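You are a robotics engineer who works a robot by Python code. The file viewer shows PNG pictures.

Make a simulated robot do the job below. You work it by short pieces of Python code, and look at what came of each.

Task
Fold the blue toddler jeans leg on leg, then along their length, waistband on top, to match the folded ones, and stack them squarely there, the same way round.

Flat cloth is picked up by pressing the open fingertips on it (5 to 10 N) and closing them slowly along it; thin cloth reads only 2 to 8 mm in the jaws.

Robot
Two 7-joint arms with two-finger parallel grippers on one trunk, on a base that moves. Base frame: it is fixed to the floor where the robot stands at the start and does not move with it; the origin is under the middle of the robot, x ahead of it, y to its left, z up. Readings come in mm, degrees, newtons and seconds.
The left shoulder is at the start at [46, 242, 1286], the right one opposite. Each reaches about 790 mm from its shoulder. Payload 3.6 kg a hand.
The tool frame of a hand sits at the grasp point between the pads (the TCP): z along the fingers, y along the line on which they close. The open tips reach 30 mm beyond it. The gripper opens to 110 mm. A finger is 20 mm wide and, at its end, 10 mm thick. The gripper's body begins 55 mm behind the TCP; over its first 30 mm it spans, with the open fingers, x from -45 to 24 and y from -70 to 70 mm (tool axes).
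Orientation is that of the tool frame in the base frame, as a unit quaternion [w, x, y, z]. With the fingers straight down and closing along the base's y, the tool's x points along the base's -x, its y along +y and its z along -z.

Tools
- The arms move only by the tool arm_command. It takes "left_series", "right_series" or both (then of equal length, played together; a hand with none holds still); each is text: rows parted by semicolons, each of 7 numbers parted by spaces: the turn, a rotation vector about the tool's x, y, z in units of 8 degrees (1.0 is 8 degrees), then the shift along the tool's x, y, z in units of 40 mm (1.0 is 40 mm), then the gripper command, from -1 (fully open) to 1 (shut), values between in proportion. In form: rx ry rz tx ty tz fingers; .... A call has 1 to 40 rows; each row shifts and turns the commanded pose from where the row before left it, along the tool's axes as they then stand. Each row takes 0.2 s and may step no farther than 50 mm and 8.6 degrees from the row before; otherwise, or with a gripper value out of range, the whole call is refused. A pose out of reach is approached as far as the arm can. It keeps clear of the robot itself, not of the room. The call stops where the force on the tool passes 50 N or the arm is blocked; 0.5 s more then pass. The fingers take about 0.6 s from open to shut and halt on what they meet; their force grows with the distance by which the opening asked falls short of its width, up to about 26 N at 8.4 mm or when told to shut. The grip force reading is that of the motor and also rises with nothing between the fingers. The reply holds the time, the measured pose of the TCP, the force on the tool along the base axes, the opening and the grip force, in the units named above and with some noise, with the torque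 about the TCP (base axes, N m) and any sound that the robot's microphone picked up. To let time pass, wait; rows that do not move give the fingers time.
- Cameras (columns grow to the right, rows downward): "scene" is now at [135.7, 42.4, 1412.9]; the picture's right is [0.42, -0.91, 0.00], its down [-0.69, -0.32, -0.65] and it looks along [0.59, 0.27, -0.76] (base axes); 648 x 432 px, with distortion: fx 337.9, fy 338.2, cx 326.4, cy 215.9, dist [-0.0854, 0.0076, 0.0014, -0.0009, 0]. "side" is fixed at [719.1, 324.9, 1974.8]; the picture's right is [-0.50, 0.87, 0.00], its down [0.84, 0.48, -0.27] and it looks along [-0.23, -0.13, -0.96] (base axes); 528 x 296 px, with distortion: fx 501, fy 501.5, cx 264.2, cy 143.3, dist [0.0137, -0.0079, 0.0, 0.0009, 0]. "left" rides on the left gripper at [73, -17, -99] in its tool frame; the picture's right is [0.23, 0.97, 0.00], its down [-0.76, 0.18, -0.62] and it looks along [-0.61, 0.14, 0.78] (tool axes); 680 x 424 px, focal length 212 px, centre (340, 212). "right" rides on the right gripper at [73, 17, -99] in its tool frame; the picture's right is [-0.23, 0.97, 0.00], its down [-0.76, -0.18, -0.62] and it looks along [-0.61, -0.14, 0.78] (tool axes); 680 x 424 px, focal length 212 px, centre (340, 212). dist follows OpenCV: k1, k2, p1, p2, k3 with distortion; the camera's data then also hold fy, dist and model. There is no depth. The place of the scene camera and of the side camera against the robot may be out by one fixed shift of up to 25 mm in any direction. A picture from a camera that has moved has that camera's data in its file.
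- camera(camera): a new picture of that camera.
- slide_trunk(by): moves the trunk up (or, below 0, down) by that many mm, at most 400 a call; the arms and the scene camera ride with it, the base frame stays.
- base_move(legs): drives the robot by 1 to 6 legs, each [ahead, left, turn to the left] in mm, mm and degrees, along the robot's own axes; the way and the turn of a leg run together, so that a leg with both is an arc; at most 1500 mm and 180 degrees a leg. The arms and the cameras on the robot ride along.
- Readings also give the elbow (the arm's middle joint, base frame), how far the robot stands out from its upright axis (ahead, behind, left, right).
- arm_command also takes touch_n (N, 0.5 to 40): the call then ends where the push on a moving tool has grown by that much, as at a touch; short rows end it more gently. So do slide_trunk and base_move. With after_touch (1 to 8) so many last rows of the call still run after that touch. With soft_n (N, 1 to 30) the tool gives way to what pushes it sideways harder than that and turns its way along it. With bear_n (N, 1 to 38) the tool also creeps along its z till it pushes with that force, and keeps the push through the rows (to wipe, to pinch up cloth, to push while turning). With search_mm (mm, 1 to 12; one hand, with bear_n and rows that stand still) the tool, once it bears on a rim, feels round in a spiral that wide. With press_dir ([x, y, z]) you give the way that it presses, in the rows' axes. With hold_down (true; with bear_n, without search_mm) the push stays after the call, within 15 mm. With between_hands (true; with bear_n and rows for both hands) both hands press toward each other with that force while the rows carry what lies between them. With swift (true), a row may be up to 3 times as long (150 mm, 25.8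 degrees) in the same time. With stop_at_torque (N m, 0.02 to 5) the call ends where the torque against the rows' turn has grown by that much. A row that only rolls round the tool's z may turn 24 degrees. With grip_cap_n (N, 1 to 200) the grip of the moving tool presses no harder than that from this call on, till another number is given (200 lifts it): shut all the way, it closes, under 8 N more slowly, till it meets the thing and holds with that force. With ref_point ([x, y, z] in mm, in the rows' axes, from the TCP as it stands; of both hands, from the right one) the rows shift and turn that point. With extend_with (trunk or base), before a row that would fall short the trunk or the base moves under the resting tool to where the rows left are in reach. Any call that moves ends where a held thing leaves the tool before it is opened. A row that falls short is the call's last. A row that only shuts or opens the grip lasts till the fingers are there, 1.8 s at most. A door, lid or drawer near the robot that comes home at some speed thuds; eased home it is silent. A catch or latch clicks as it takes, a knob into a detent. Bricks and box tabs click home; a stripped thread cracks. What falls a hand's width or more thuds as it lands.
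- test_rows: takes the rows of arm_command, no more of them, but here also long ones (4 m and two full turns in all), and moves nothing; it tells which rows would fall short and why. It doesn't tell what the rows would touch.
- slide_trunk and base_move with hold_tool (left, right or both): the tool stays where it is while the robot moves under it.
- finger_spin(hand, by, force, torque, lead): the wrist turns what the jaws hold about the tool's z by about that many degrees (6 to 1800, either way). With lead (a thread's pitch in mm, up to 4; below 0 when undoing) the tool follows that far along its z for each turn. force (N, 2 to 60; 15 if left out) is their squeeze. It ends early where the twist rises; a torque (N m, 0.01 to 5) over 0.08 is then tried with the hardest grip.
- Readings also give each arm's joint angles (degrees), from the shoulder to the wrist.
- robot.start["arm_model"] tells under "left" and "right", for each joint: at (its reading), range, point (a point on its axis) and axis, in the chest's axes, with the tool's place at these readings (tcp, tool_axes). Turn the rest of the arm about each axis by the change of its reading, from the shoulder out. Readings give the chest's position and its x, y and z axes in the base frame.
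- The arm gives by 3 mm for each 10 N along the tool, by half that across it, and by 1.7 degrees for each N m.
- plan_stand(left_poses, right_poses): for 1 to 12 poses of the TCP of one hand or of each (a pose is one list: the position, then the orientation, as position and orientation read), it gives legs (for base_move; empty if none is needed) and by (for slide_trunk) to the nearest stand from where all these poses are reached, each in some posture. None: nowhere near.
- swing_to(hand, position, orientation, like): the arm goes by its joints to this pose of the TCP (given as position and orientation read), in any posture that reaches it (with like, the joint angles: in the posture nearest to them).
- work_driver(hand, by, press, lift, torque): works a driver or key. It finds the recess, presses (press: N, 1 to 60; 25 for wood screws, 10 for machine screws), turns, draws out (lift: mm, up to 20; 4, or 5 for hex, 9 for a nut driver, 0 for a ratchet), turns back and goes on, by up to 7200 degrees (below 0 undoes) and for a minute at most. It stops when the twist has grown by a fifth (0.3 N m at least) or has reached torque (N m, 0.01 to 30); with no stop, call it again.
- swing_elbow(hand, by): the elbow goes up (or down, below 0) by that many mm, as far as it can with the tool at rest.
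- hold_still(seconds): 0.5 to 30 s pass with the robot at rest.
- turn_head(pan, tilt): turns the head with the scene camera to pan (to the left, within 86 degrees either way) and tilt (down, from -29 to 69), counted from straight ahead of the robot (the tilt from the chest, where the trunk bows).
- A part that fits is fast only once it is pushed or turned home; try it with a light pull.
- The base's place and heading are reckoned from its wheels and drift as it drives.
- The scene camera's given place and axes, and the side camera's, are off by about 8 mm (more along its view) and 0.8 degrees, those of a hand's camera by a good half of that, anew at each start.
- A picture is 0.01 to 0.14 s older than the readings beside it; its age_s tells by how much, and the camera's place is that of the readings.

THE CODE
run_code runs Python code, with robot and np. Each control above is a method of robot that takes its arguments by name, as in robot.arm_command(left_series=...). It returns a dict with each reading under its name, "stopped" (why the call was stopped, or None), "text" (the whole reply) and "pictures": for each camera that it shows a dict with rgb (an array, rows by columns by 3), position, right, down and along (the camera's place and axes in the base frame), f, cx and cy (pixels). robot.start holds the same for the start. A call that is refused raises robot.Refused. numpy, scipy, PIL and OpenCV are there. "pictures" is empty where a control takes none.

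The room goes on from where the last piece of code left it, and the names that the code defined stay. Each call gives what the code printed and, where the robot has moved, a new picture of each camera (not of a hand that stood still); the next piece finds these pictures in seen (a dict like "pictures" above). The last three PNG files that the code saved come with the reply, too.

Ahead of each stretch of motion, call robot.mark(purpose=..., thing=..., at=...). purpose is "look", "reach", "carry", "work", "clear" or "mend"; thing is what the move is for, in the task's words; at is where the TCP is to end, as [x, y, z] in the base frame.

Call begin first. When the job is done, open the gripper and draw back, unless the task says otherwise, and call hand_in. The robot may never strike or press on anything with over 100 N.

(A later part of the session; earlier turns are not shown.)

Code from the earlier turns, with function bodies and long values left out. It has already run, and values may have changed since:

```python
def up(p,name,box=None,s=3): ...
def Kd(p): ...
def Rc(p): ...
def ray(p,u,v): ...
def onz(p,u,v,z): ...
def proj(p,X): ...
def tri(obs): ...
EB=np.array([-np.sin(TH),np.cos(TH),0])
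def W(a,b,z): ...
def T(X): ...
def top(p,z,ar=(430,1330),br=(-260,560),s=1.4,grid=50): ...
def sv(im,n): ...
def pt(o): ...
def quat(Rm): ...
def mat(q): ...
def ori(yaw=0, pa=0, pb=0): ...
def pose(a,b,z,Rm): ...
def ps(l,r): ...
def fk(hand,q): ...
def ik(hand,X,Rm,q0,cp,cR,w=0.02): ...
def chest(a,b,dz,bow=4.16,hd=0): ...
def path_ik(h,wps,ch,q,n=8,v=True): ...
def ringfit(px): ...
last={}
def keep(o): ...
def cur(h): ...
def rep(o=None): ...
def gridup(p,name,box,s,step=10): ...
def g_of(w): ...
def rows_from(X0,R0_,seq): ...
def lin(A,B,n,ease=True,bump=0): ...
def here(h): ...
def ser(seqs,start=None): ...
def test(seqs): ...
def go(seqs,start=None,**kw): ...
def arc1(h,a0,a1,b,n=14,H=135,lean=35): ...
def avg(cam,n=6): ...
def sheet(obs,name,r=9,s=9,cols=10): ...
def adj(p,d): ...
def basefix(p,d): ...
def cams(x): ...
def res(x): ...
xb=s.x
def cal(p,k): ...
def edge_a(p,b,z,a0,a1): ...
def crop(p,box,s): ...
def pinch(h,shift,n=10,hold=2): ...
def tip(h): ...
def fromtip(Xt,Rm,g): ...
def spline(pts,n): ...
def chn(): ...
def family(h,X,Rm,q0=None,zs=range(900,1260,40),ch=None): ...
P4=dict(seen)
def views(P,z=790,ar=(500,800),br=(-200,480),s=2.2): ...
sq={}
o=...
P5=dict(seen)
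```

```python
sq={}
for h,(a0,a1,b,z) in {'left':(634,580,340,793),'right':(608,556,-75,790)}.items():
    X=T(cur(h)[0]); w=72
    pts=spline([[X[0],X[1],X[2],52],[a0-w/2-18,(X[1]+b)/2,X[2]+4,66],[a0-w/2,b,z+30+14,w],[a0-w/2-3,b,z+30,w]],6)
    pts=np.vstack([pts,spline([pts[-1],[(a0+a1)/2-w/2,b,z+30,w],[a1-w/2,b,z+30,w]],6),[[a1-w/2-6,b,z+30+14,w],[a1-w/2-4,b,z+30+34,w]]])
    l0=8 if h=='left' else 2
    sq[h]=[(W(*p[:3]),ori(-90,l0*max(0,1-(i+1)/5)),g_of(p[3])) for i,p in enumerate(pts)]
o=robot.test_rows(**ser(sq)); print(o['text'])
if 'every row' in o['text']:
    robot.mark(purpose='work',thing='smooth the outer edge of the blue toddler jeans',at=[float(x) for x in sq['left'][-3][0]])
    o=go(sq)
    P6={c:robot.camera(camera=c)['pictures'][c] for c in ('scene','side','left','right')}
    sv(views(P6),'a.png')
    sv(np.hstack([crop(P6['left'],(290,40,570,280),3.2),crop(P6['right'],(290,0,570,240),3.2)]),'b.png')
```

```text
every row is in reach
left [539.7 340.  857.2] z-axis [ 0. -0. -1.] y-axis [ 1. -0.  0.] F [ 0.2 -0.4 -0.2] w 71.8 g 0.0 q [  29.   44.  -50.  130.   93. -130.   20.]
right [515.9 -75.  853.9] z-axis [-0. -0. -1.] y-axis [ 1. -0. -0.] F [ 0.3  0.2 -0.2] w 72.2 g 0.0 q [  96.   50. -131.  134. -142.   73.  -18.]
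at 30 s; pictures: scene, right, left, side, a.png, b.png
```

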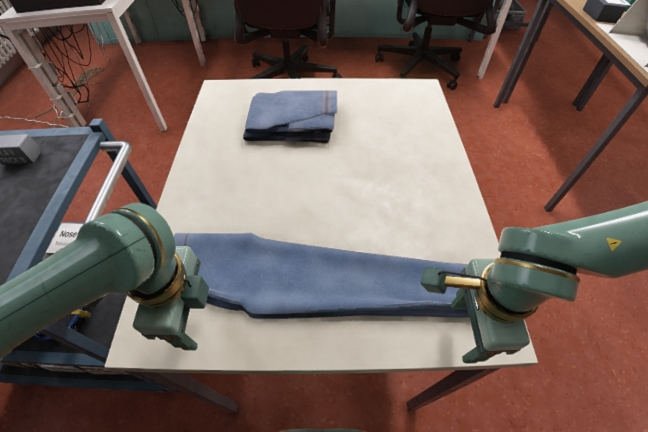

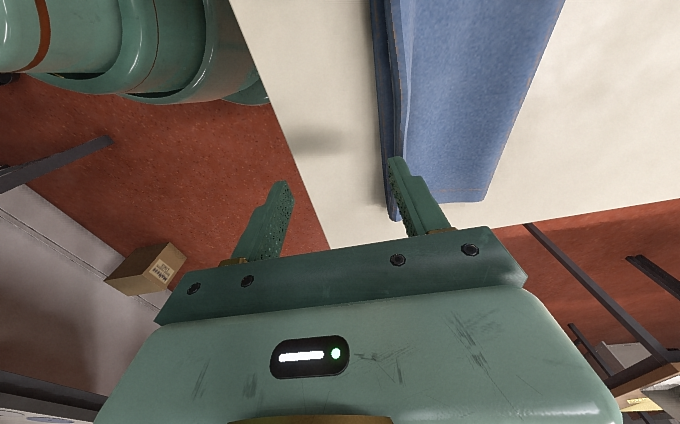

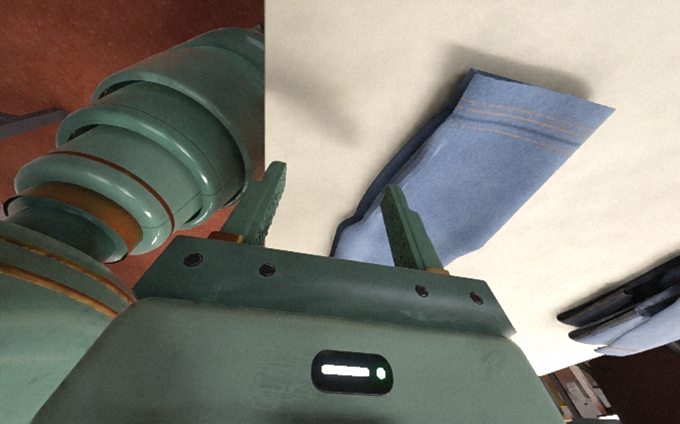

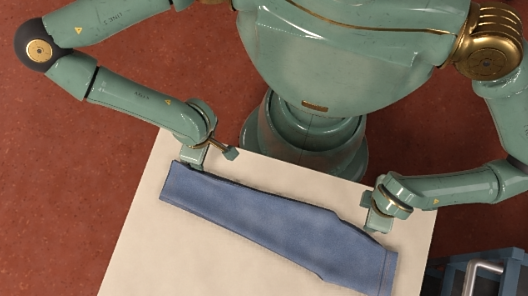

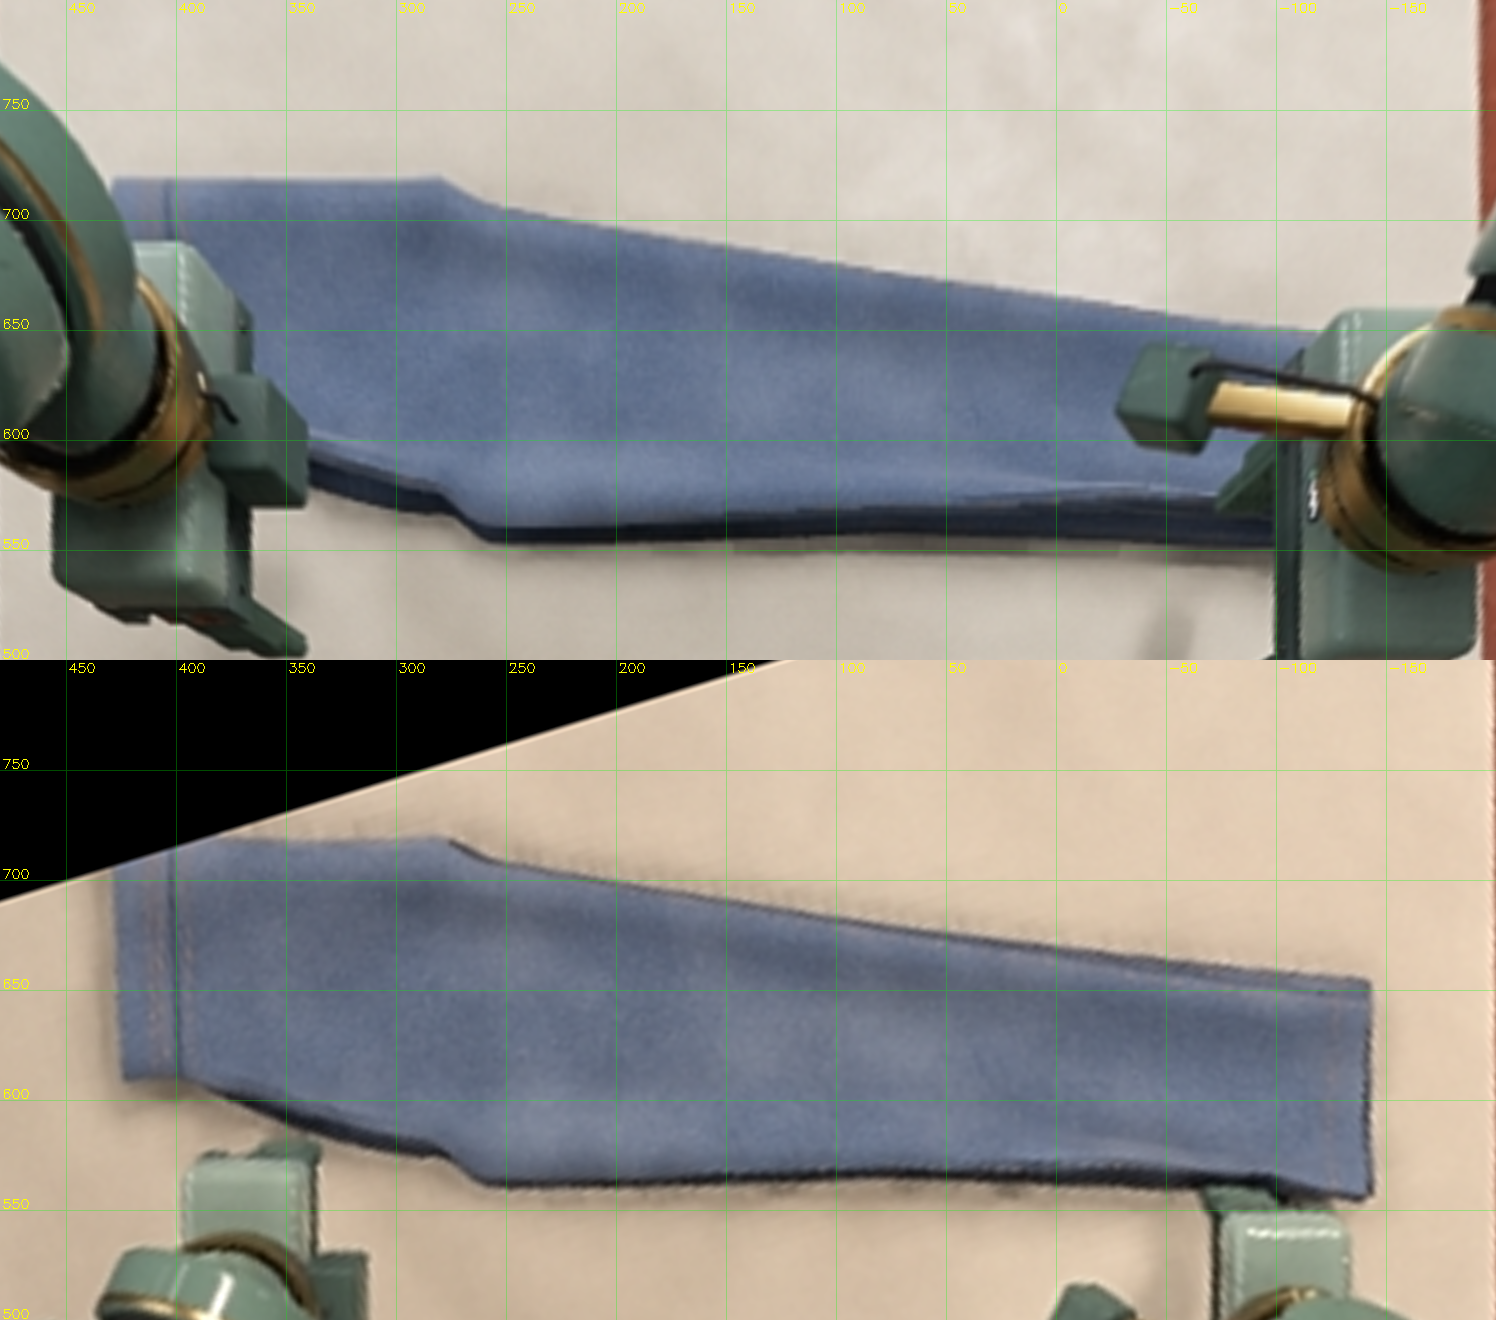

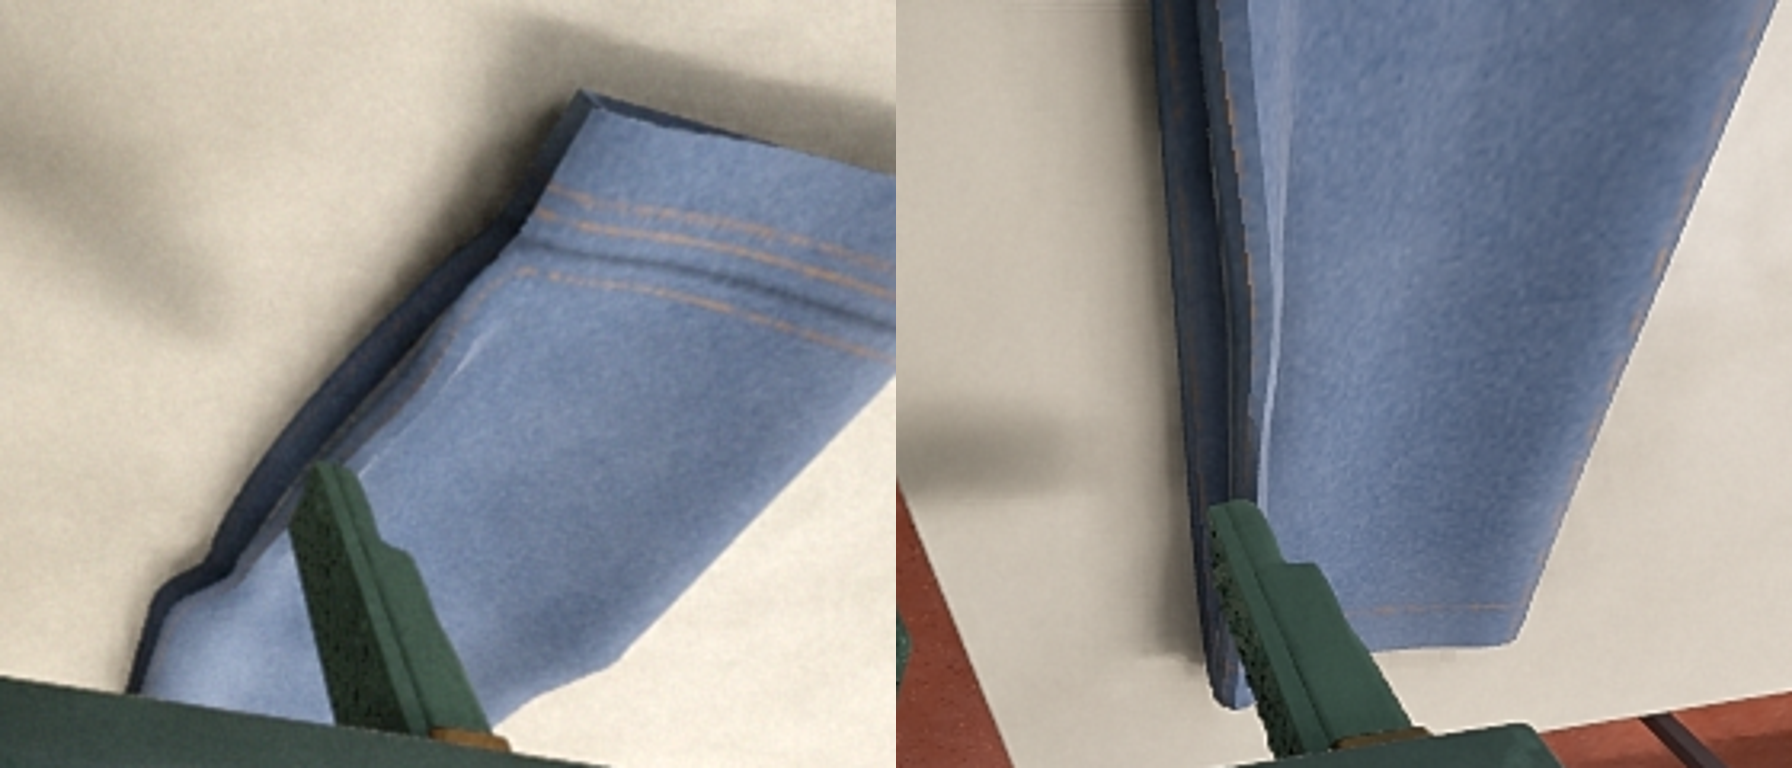

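```python
hemg=fromtip(W(604,-127,800),ori(0,0,9),g_of(50))
wg=fromtip(W(657,409,840),ori(0,0,-9),g_of(50))
sqA={'right':lin(here('right'),hemg,14,bump=22),'left':lin(here('left'),wg,14,bump=10)}
def arcb(a,b0,b1,z0,z1,H,l0,l1,n,s0=0,s1=1):
    out=[]
    for i in range(1,n+1):
        s=s0+(s1-s0)*i/n; t=np.pi*s
        out.append(fromtip(W(a,(b0+b1)/2+(b0-b1)/2*np.cos(t),z0+(z1-z0)*s+H*np.sin(t)),ori(0,0,l0+(l1-l0)*s),1))
    return out
test({'right':sqA['right']+arcb(604,-106,74,780,802,72,9,-45,14)})
test({'left':sqA['left']+arcb(657,388,10,785,815,165,-9,35,20)})
cp,cR=chn()
for db in (0,-70,-120):
    print(db); ch=(cp+db*EB,cR)
    s=arcb(657,388,10,785,815,165,-9,35,6)
    path_ik('left',[cur('left'),wg[:2]]+[x[:2] for x in s],ch,np.array(last['left_joint angles']),n=4)
```

```text
every row is in reach
left hand would fall short: row 30, 31, 32, 33, 34 (row 30: joint 2 at its end (1 is at the shoulder); short by 18.0 mm and 1.0 degrees; no clear posture reaches the last pose from here; it does with the base 0.0 mm ahead and -100.0 to the left and the trunk moved by -150.0; with extend_with the robot looks for a place from which the rows are in reach)
0
left [657. 414. 870.] [  36.   47.  -38.  106.   99. -114.   76.] err 0.0 elbow [ 416.  601. 1029.] wrist [ 657.  443. 1057.]
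left [657. 364. 902.] [  48.   42.  -50.  110.  105. -127.   98.] err 0.0 elbow [ 462.  577. 1042.] wrist [ 657.  369. 1092.]
left [657. 291. 968.] [  70.   33.  -69.  110.  122. -139.  124.] err 0.0 elbow [ 539.  531. 1102.] wrist [ 657.  272. 1157.]
left [657. 192. 994.] [  84.   14.  -82.   97.  131. -141.  137.] err 0.0 elbow [ 590.  430. 1151.] wrist [ 657.  150. 1179.]
left [657.  94. 976.] [  85.   -9.  -87.   73.  131. -144.  137.] err 0.0 elbow [ 584.  308. 1156.] wrist [ 657.   28. 1154.]
left [657.  21. 919.] [  79.  -21.  -90.   55.  115. -134.  126.] err 26.7 elbow [ 553.  245. 1128.] wrist [ 643.  -28. 1098.]
left [657.  -7. 840.] [  68.  -21.  -90.   53.   94. -123.  117.] err 64.2 elbow [ 531.  245. 1079.] wrist [ 623.  -24. 1027.]
-70
left [657. 414. 870.] [  32.   55.  -33.  102.  102. -109.   64.] err 0.0 elbow [ 392.  560. 1051.] wrist [ 657.  443. 1057.]
left [657. 364. 902.] [  43.   51.  -43.  109.  104. -122.   85.] err 0.0 elbow [ 429.  544. 1057.] wrist [ 657.  369. 1092.]
left [657. 291. 968.] [  66.   44.  -63.  114.  121. -138.  115.] err 0.0 elbow [ 503.  511. 1102.] wrist [ 657.  272. 1157.]
left [657. 192. 994.] [  83.   26.  -80.  106.  132. -142.  133.] err 0.0 elbow [ 572.  425. 1149.] wrist [ 657.  150. 1179.]
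left [657.  94. 976.] [  86.    5.  -88.   88.  133. -144.  139.] err 0.0 elbow [ 594.  311. 1157.] wrist [ 657.   28. 1154.]
left [657.  21. 919.] [  79.  -15.  -91.   61.  124. -145.  134.] err 0.0 elbow [ 565.  205. 1123.] wrist [ 657.  -67. 1087.]
left [657.  -7. 840.] [  67.  -21.  -90.   48.  100. -135.  121.] err 24.6 elbow [ 529.  175. 1075.] wrist [ 641.  -83. 1009.]
-120
left [657. 414. 870.] [  30.   59.  -30.   97.  104. -106.   55.] err 0.0 elbow [ 379.  525. 1067.] wrist [ 657.  443. 1057.]
left [657. 364. 902.] [  40.   57.  -39.  107.  104. -118.   76.] err 0.0 elbow [ 408.  515. 1071.] wrist [ 657.  369. 1092.]
left [657. 291. 968.] [  62.   50.  -57.  114.  120. -136.  106.] err 0.0 elbow [ 474.  490. 1104.] wrist [ 657.  272. 1157.]
left [657. 192. 994.] [  81.   34.  -77.  111.  131. -143.  129.] err 0.0 elbow [ 551.  417. 1145.] wrist [ 657.  150. 1179.]
left [657.  94. 976.] [  86.   14.  -88.   96.  133. -144.  139.] err 0.0 elbow [ 591.  310. 1156.] wrist [ 657.   28. 1154.]
left [657.  21. 919.] [  80.   -5.  -92.   74.  127. -146.  138.] err 0.0 elbow [ 580.  210. 1123.] wrist [ 657.  -67. 1087.]
left [657.  -7. 840.] [  68.  -19.  -94.   46.  107. -140.  122.] err 0.0 elbow [ 534.  133. 1077.] wrist [ 657. -116.  995.]
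at 30 s; pictures: scene, side
```

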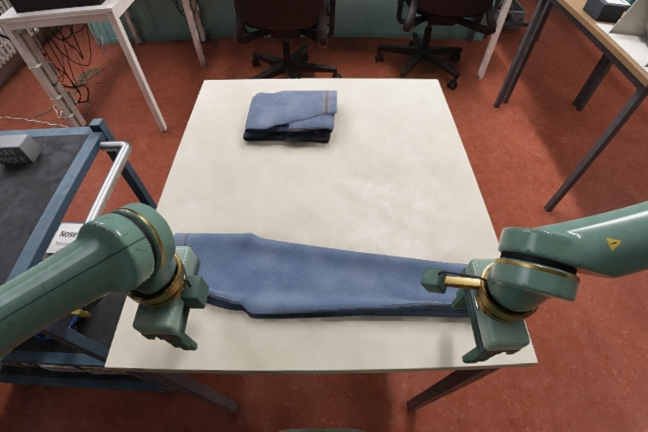

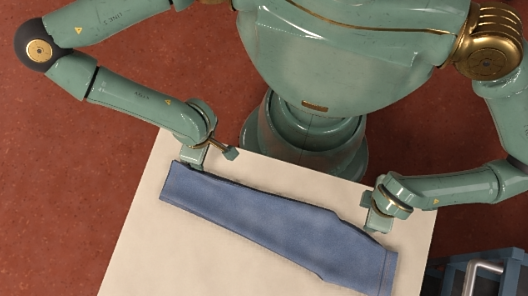

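```python
robot.mark(purpose='reach',thing='hems of the blue toddler jeans',at=[float(x) for x in fromtip(W(604,-127,780),ori(0,0,9),0)[0]])
o=go(sqA)
P7={c:robot.camera(camera=c)['pictures'][c] for c in ('scene','side','left','right')}
sv(np.hstack([top(cal(P7['left'],'L'),788,(540,760),(280,500),4),top(cal(P7['right'],'R'),784,(500,720),(-230,-10),4)]),'a.png')
print(T(tip('right')),T(tip('left')))
```

```text
left [657.2 414.5 869.3] z-axis [-0.   -0.15 -0.99] y-axis [-0.    0.99 -0.15] F [-0.2 -0.3  0.1] w 50.5 g 0.0 q [  36.   48.  -39.  106.  100. -114.   77.]
right [ 603.5 -131.2  830. ] z-axis [ 0.    0.16 -0.99] y-axis [0.   0.99 0.16] F [0.  0.1 0.4] w 50.9 g 0.0 q [  94.   58. -126.  113. -118.   56. -137.]
[ 603.60920341 -126.52882827  800.36794505] [657.07324015 409.96445189 839.6494979 ]
at 33 s; pictures: scene, right, left, side, a.png
```

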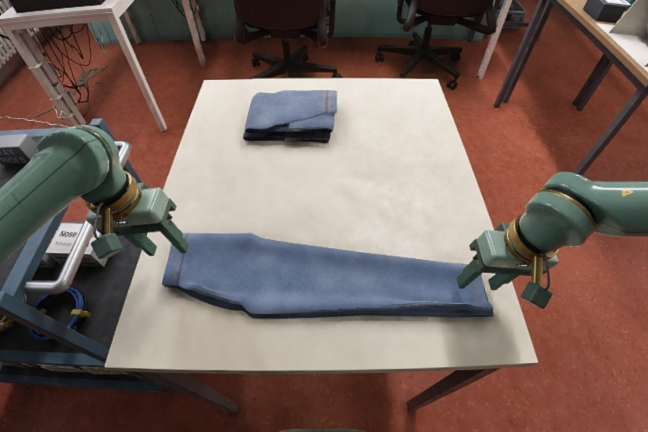

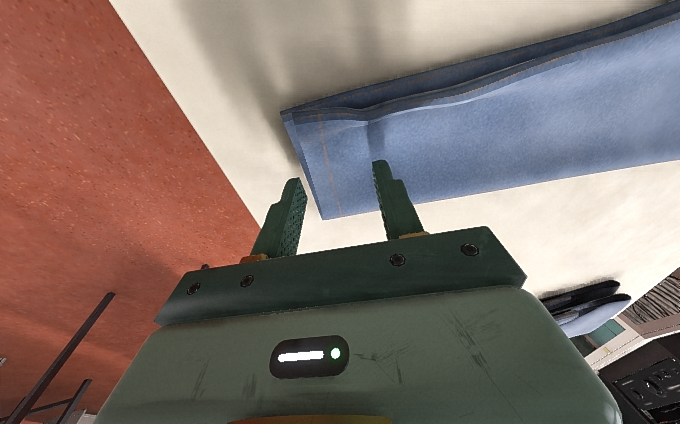

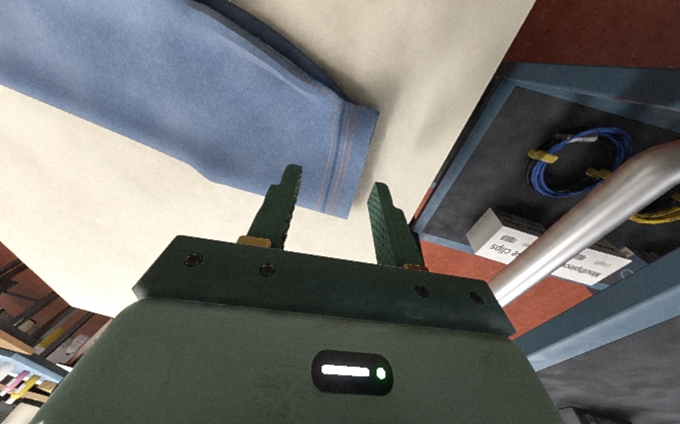

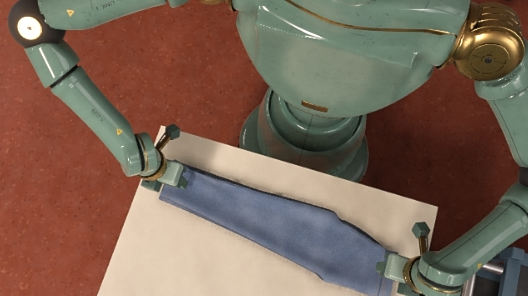

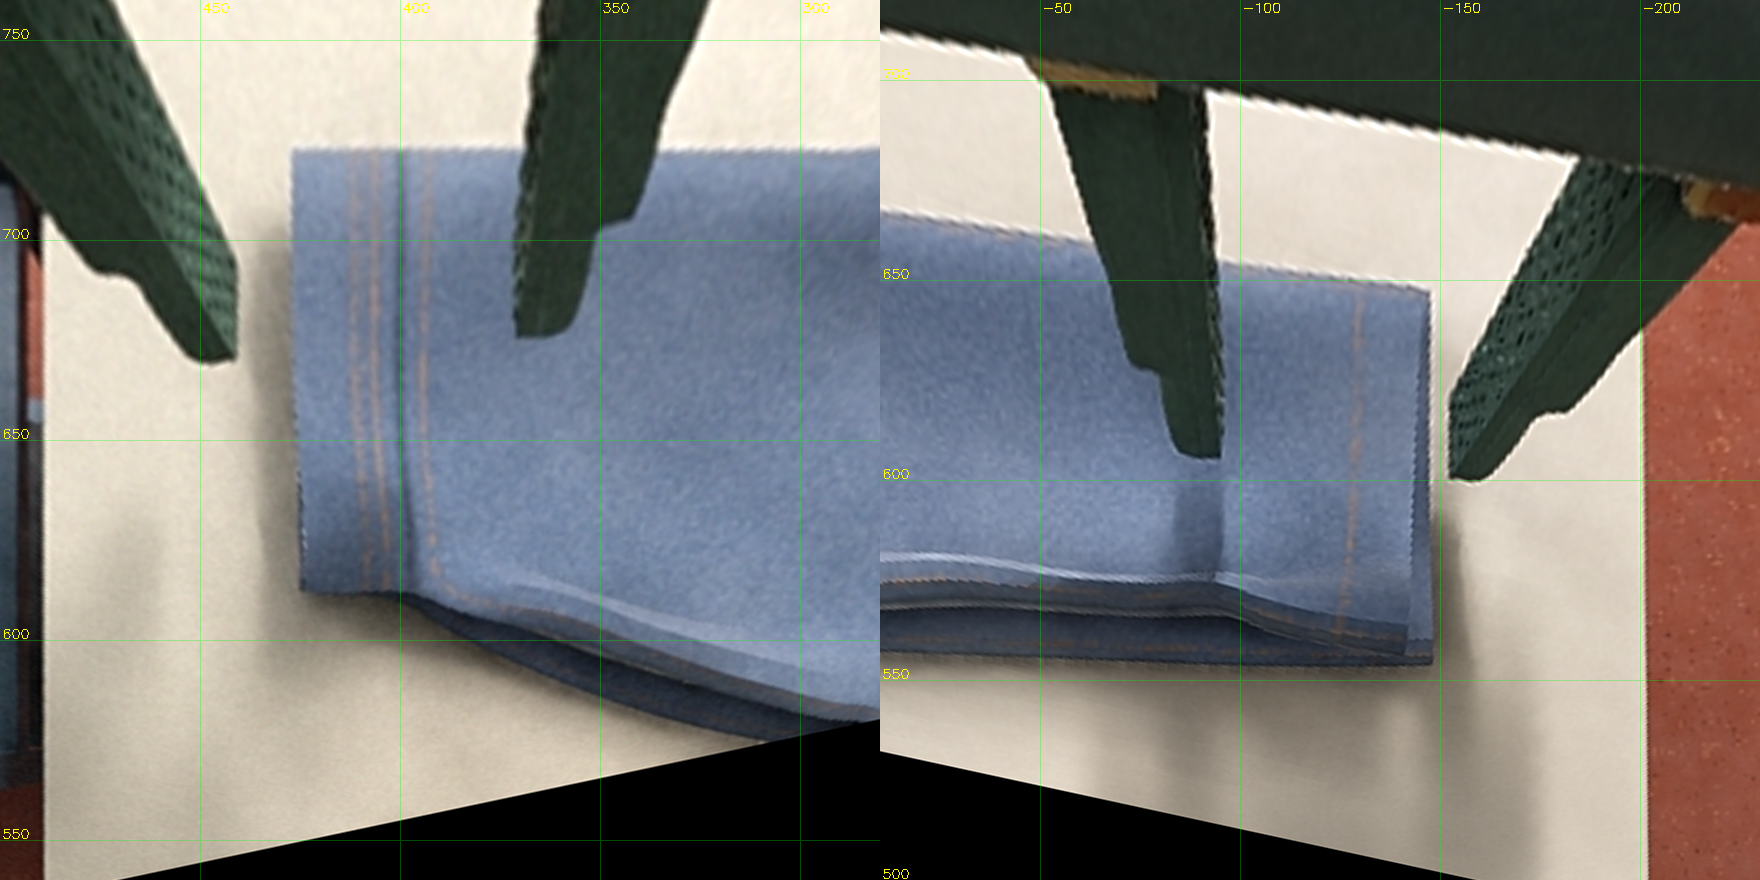

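```python
o=go({'right':lin(here('right'),fromtip(W(603,-131,785),ori(0,0,9),g_of(51)),3)})
o=go({'right':[here('right')]*4},bear_n=6)
print(T(tip('right')), 'torque',T(last['right_ft_torque']))
p=robot.camera(camera='right')['pictures']['right']; sv(crop(p,(250,90,450,260),6),'a.png')
```

```text
left [657.2 414.5 869.2] z-axis [-0.   -0.15 -0.99] y-axis [-0.    0.99 -0.15] F [-0.2 -0.2  0.1] w 50.5 g 0.0 q [  36.   48.  -39.  106.  100. -114.   77.]
right [ 603.  -136.   814.3] z-axis [ 0.    0.16 -0.99] y-axis [0.   0.99 0.16] F [-0.1 -0.1  0. ] w 50.9 g 0.0 q [  92.   58. -126.  111. -119.   54. -137.]
left [656.9 414.8 869.3] z-axis [-0.   -0.15 -0.99] y-axis [-0.    0.99 -0.15] F [-0.3 -0.   0. ] w 50.5 g 0.1 q [  36.   48.  -39.  106.  100. -114.   77.]
right [ 602.8 -135.   810.8] z-axis [ 0.    0.15 -0.99] y-axis [0.   0.99 0.15] F [-0.6 -0.2  6.2] w 50.9 g 0.0 q [  91.   57. -126.  111. -119.   53. -137.]
[ 602.84946289 -130.41545027  781.15870152] torque [-0.17015416  0.10976139  0.        ]
at 35 s; pictures: scene, right, side, a.png
```

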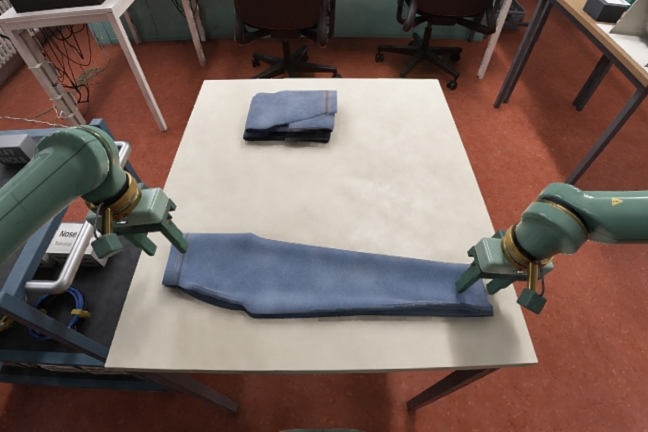

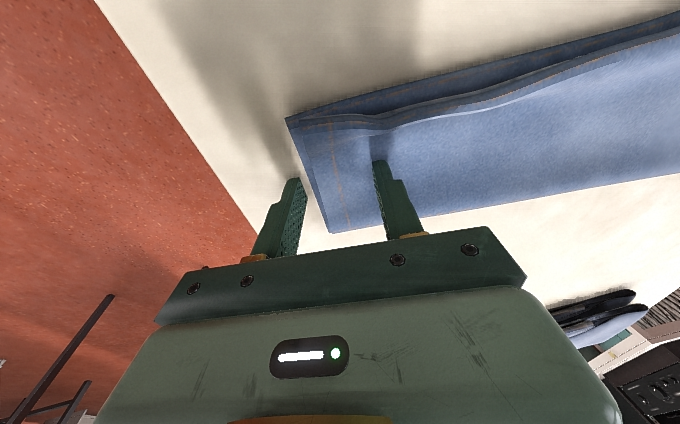

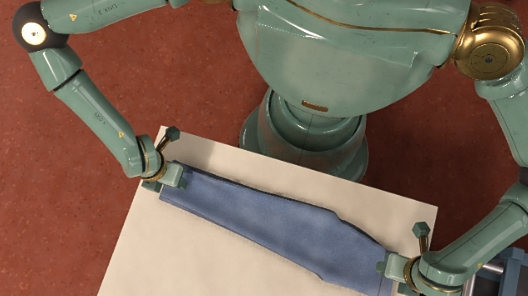

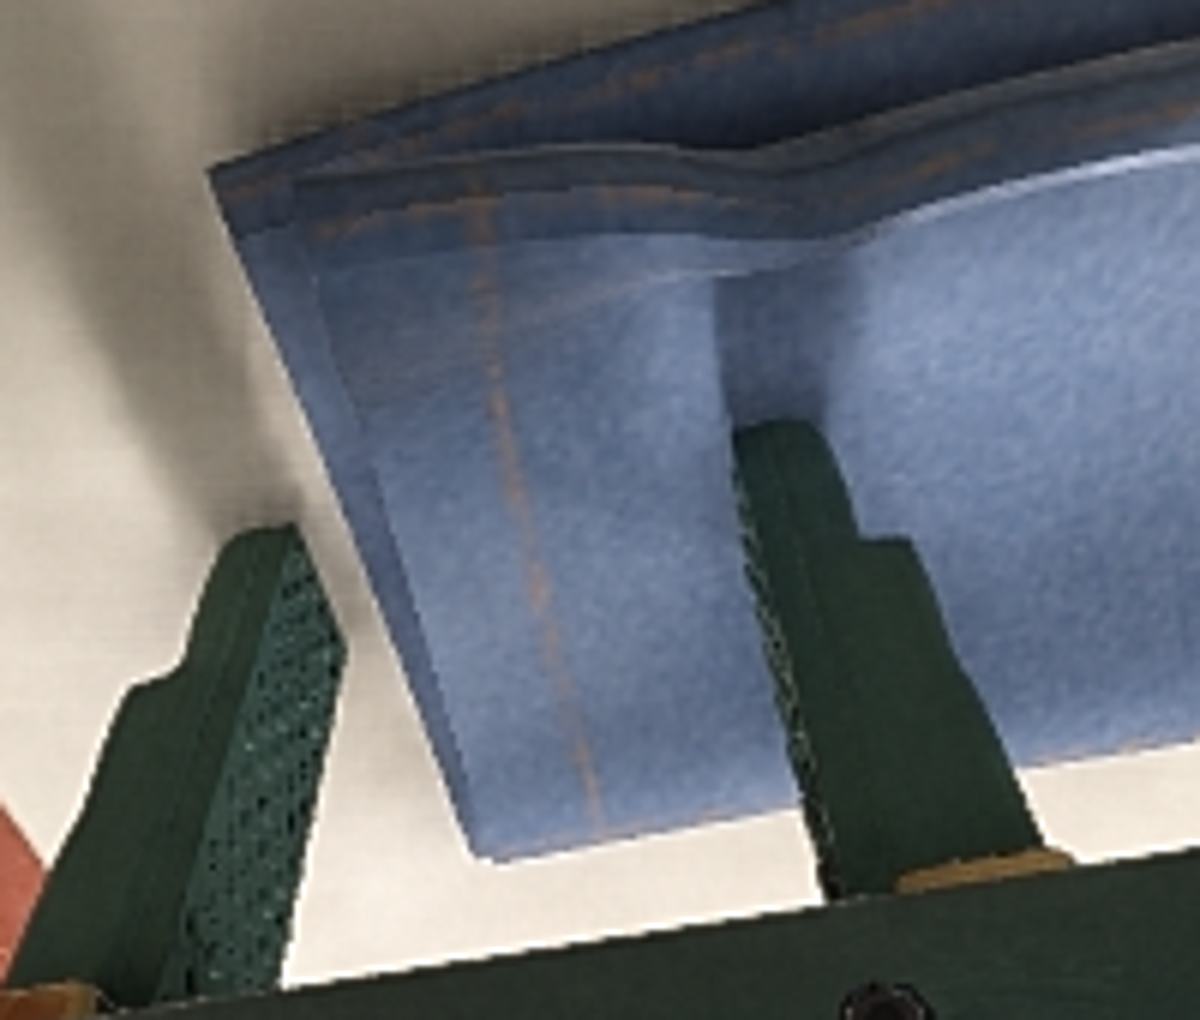

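```python
def pinch_edge(h,sgn,w0,l0,l1=20,n=10,drop=1.0,creep=2):
    # sgn=+1: the cloth lies toward +b of the edge. The inner fingertip stays where it is.
    X,Rm=cur(h); Pin=X+30*Rm[:,2]+sgn*w0/2*Rm[:,1]; out=[]
    for i in range(1,n+1):
        s=i/n; w=w0*(1-s); l=l0+(l1-l0)*s**1.6; R1=ori(0,0,sgn*l)
        Pi=Pin-np.array([0,0,drop*min(1,3*s)])-sgn*creep*s*EB
        out.append((Pi-sgn*max(w,5)/2*R1[:,1]-30*R1[:,2],R1,g_of(w)))
    return out+[out[-1]]*3
o=go({'right':pinch_edge('right',1,51,9)},bear_n=6)
print(T(tip('right')), 'torque',T(last['right_ft_torque']))
p=robot.camera(camera='right')['pictures']['right']; sv(crop(p,(250,90,450,260),6),'a.png')
```

```text
left [657.  414.3 869.2] z-axis [-0.   -0.15 -0.99] y-axis [-0.    0.99 -0.15] F [ 0.1 -0.2  0.1] w 50.5 g 0.0 q [  36.   47.  -39.  106.  100. -114.   77.]
right [ 603.2 -118.7  808.2] z-axis [-0.    0.34 -0.94] y-axis [-0.    0.94  0.34] F [-0.3 -1.5  6.8] w 7.2 g 5.0 q [  86.   60. -122.  108. -104.   44. -148.]
[ 603.09571589 -108.51209391  780.0008751 ] torque [-0.02169977 -0.0053963  -0.01      ]
at 38 s; pictures: scene, right, side, a.png
```

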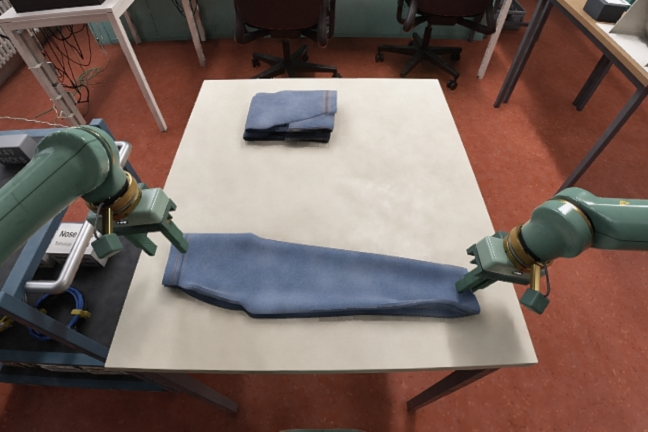

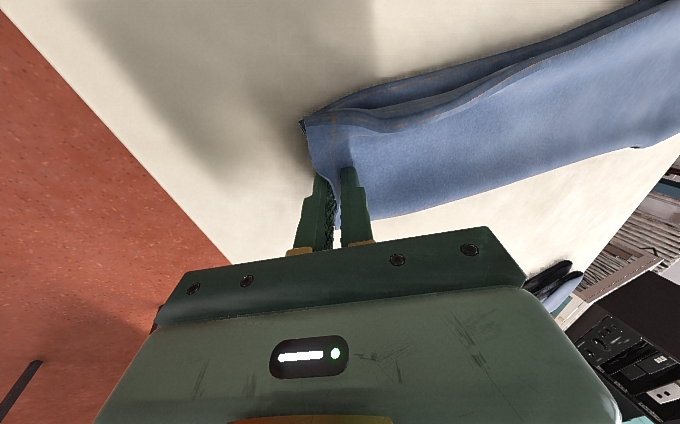

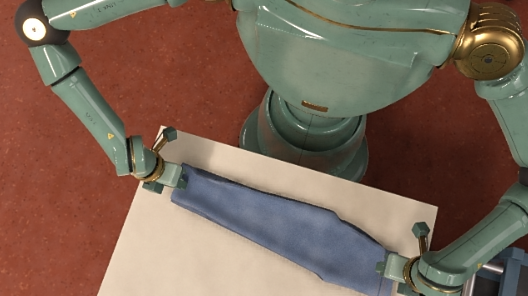

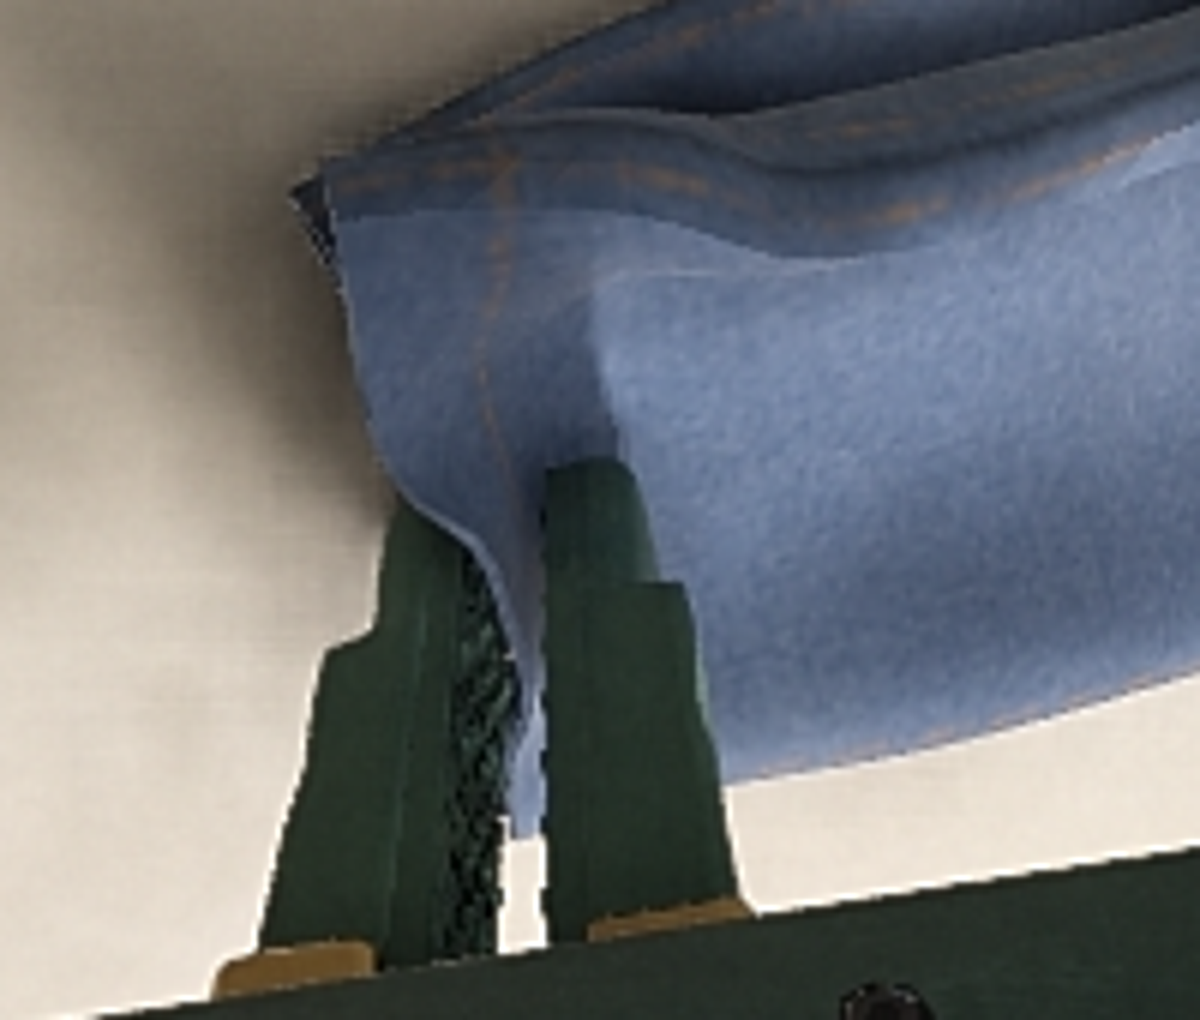

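```python
robot.mark(purpose='work',thing='hems of the blue toddler jeans, folded in',at=[float(x) for x in fromtip(W(603,72,803),ori(0,0,-45),1)[0]])
A2=arcb(603,-108.5,72,780,803,70,20,-48,16)
o=go({'right':A2[:9]})
print(T(tip('right')))
```

```text
left [657.2 414.4 868.9] z-axis [-0.   -0.15 -0.99] y-axis [-0.    0.99 -0.15] F [-0.3  0.1 -0.3] w 50.5 g 0.0 q [  36.   47.  -39.  106.  100. -114.   77.]
right [603.2   8.  888.1] z-axis [ 0.   -0.31 -0.95] y-axis [ 0.    0.95 -0.31] F [ 0.2  0.3 -0.2] w 3.8 g 26.0 q [ 102.   19. -124.  112. -124.   91. -114.]
[603.22045832  -1.17659782 859.54266978]
at 41 s; pictures: scene, right, side
```

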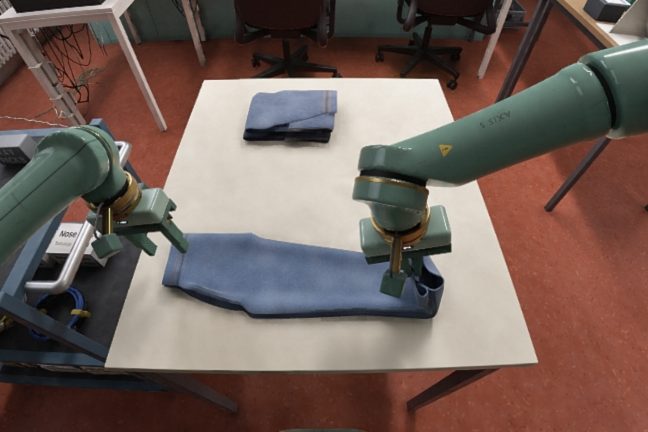

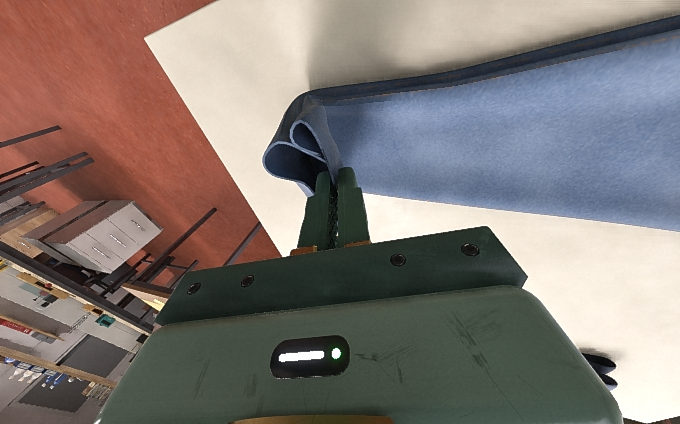

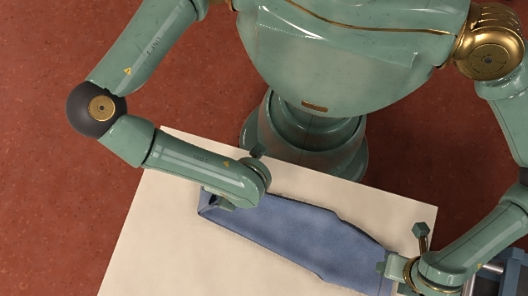

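```python
P8={c:avg(c,4) for c in ('scene','side','right')}
sv(crop(P8['right'],(240,70,400,250),7),'a.png')
sv(np.hstack([crop(P8['scene'],(370,230,470,330),9),crop(P8['side'],(180,160,280,260),9)]),'b.png')
```

```text
at 41 s; pictures: a.png, b.png
```

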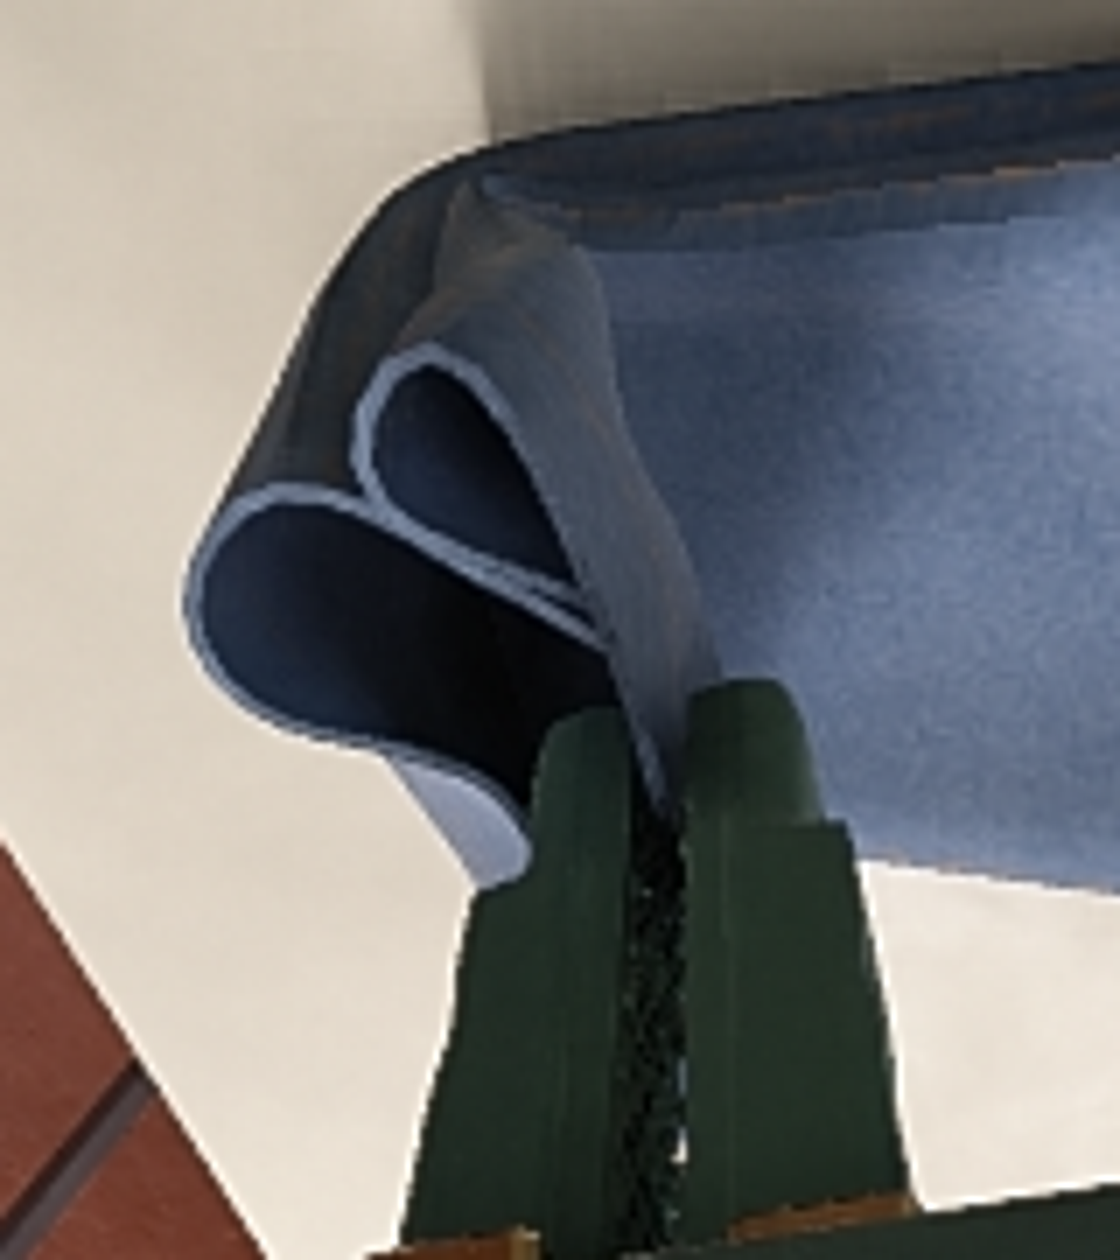

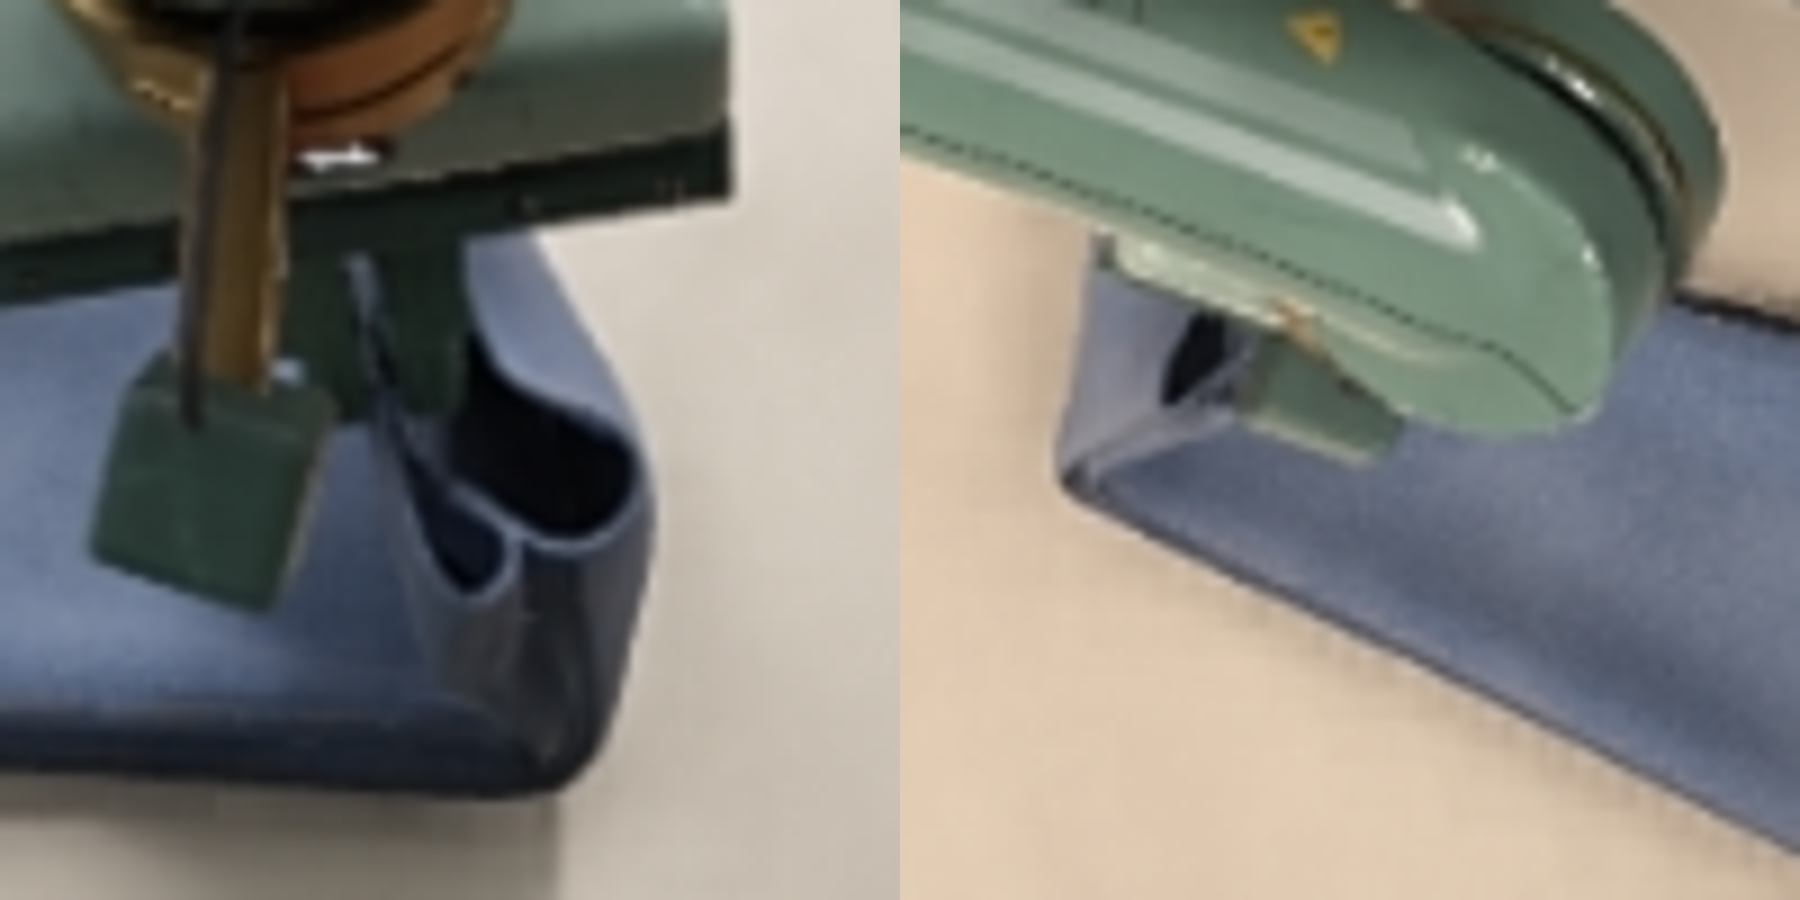

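```python
o=go({'right':A2[9:]})
print(T(tip('right')))
P9={c:avg(c,3) for c in ('scene','side','right')}
sv(views(P9),'a.png')
sv(crop(P9['right'],(200,60,440,260),6),'b.png')
```

```text
left [657.2 414.6 868.8] z-axis [-0.   -0.15 -0.99] y-axis [-0.    0.99 -0.15] F [-0.2 -0.3  0. ] w 50.5 g 0.1 q [  36.   47.  -39.  106.  100. -114.   77.]
right [602.2  94.9 822.9] z-axis [-0.   -0.74 -0.67] y-axis [-0.    0.67 -0.74] F [ 0.7  0.5 -0.1] w 3.8 g 25.5 q [  86.  -18. -134.   67. -126.  119. -132.]
[602.1641347   72.6432309  802.80456361]
at 43 s; pictures: scene, right, side, a.png, b.png
```

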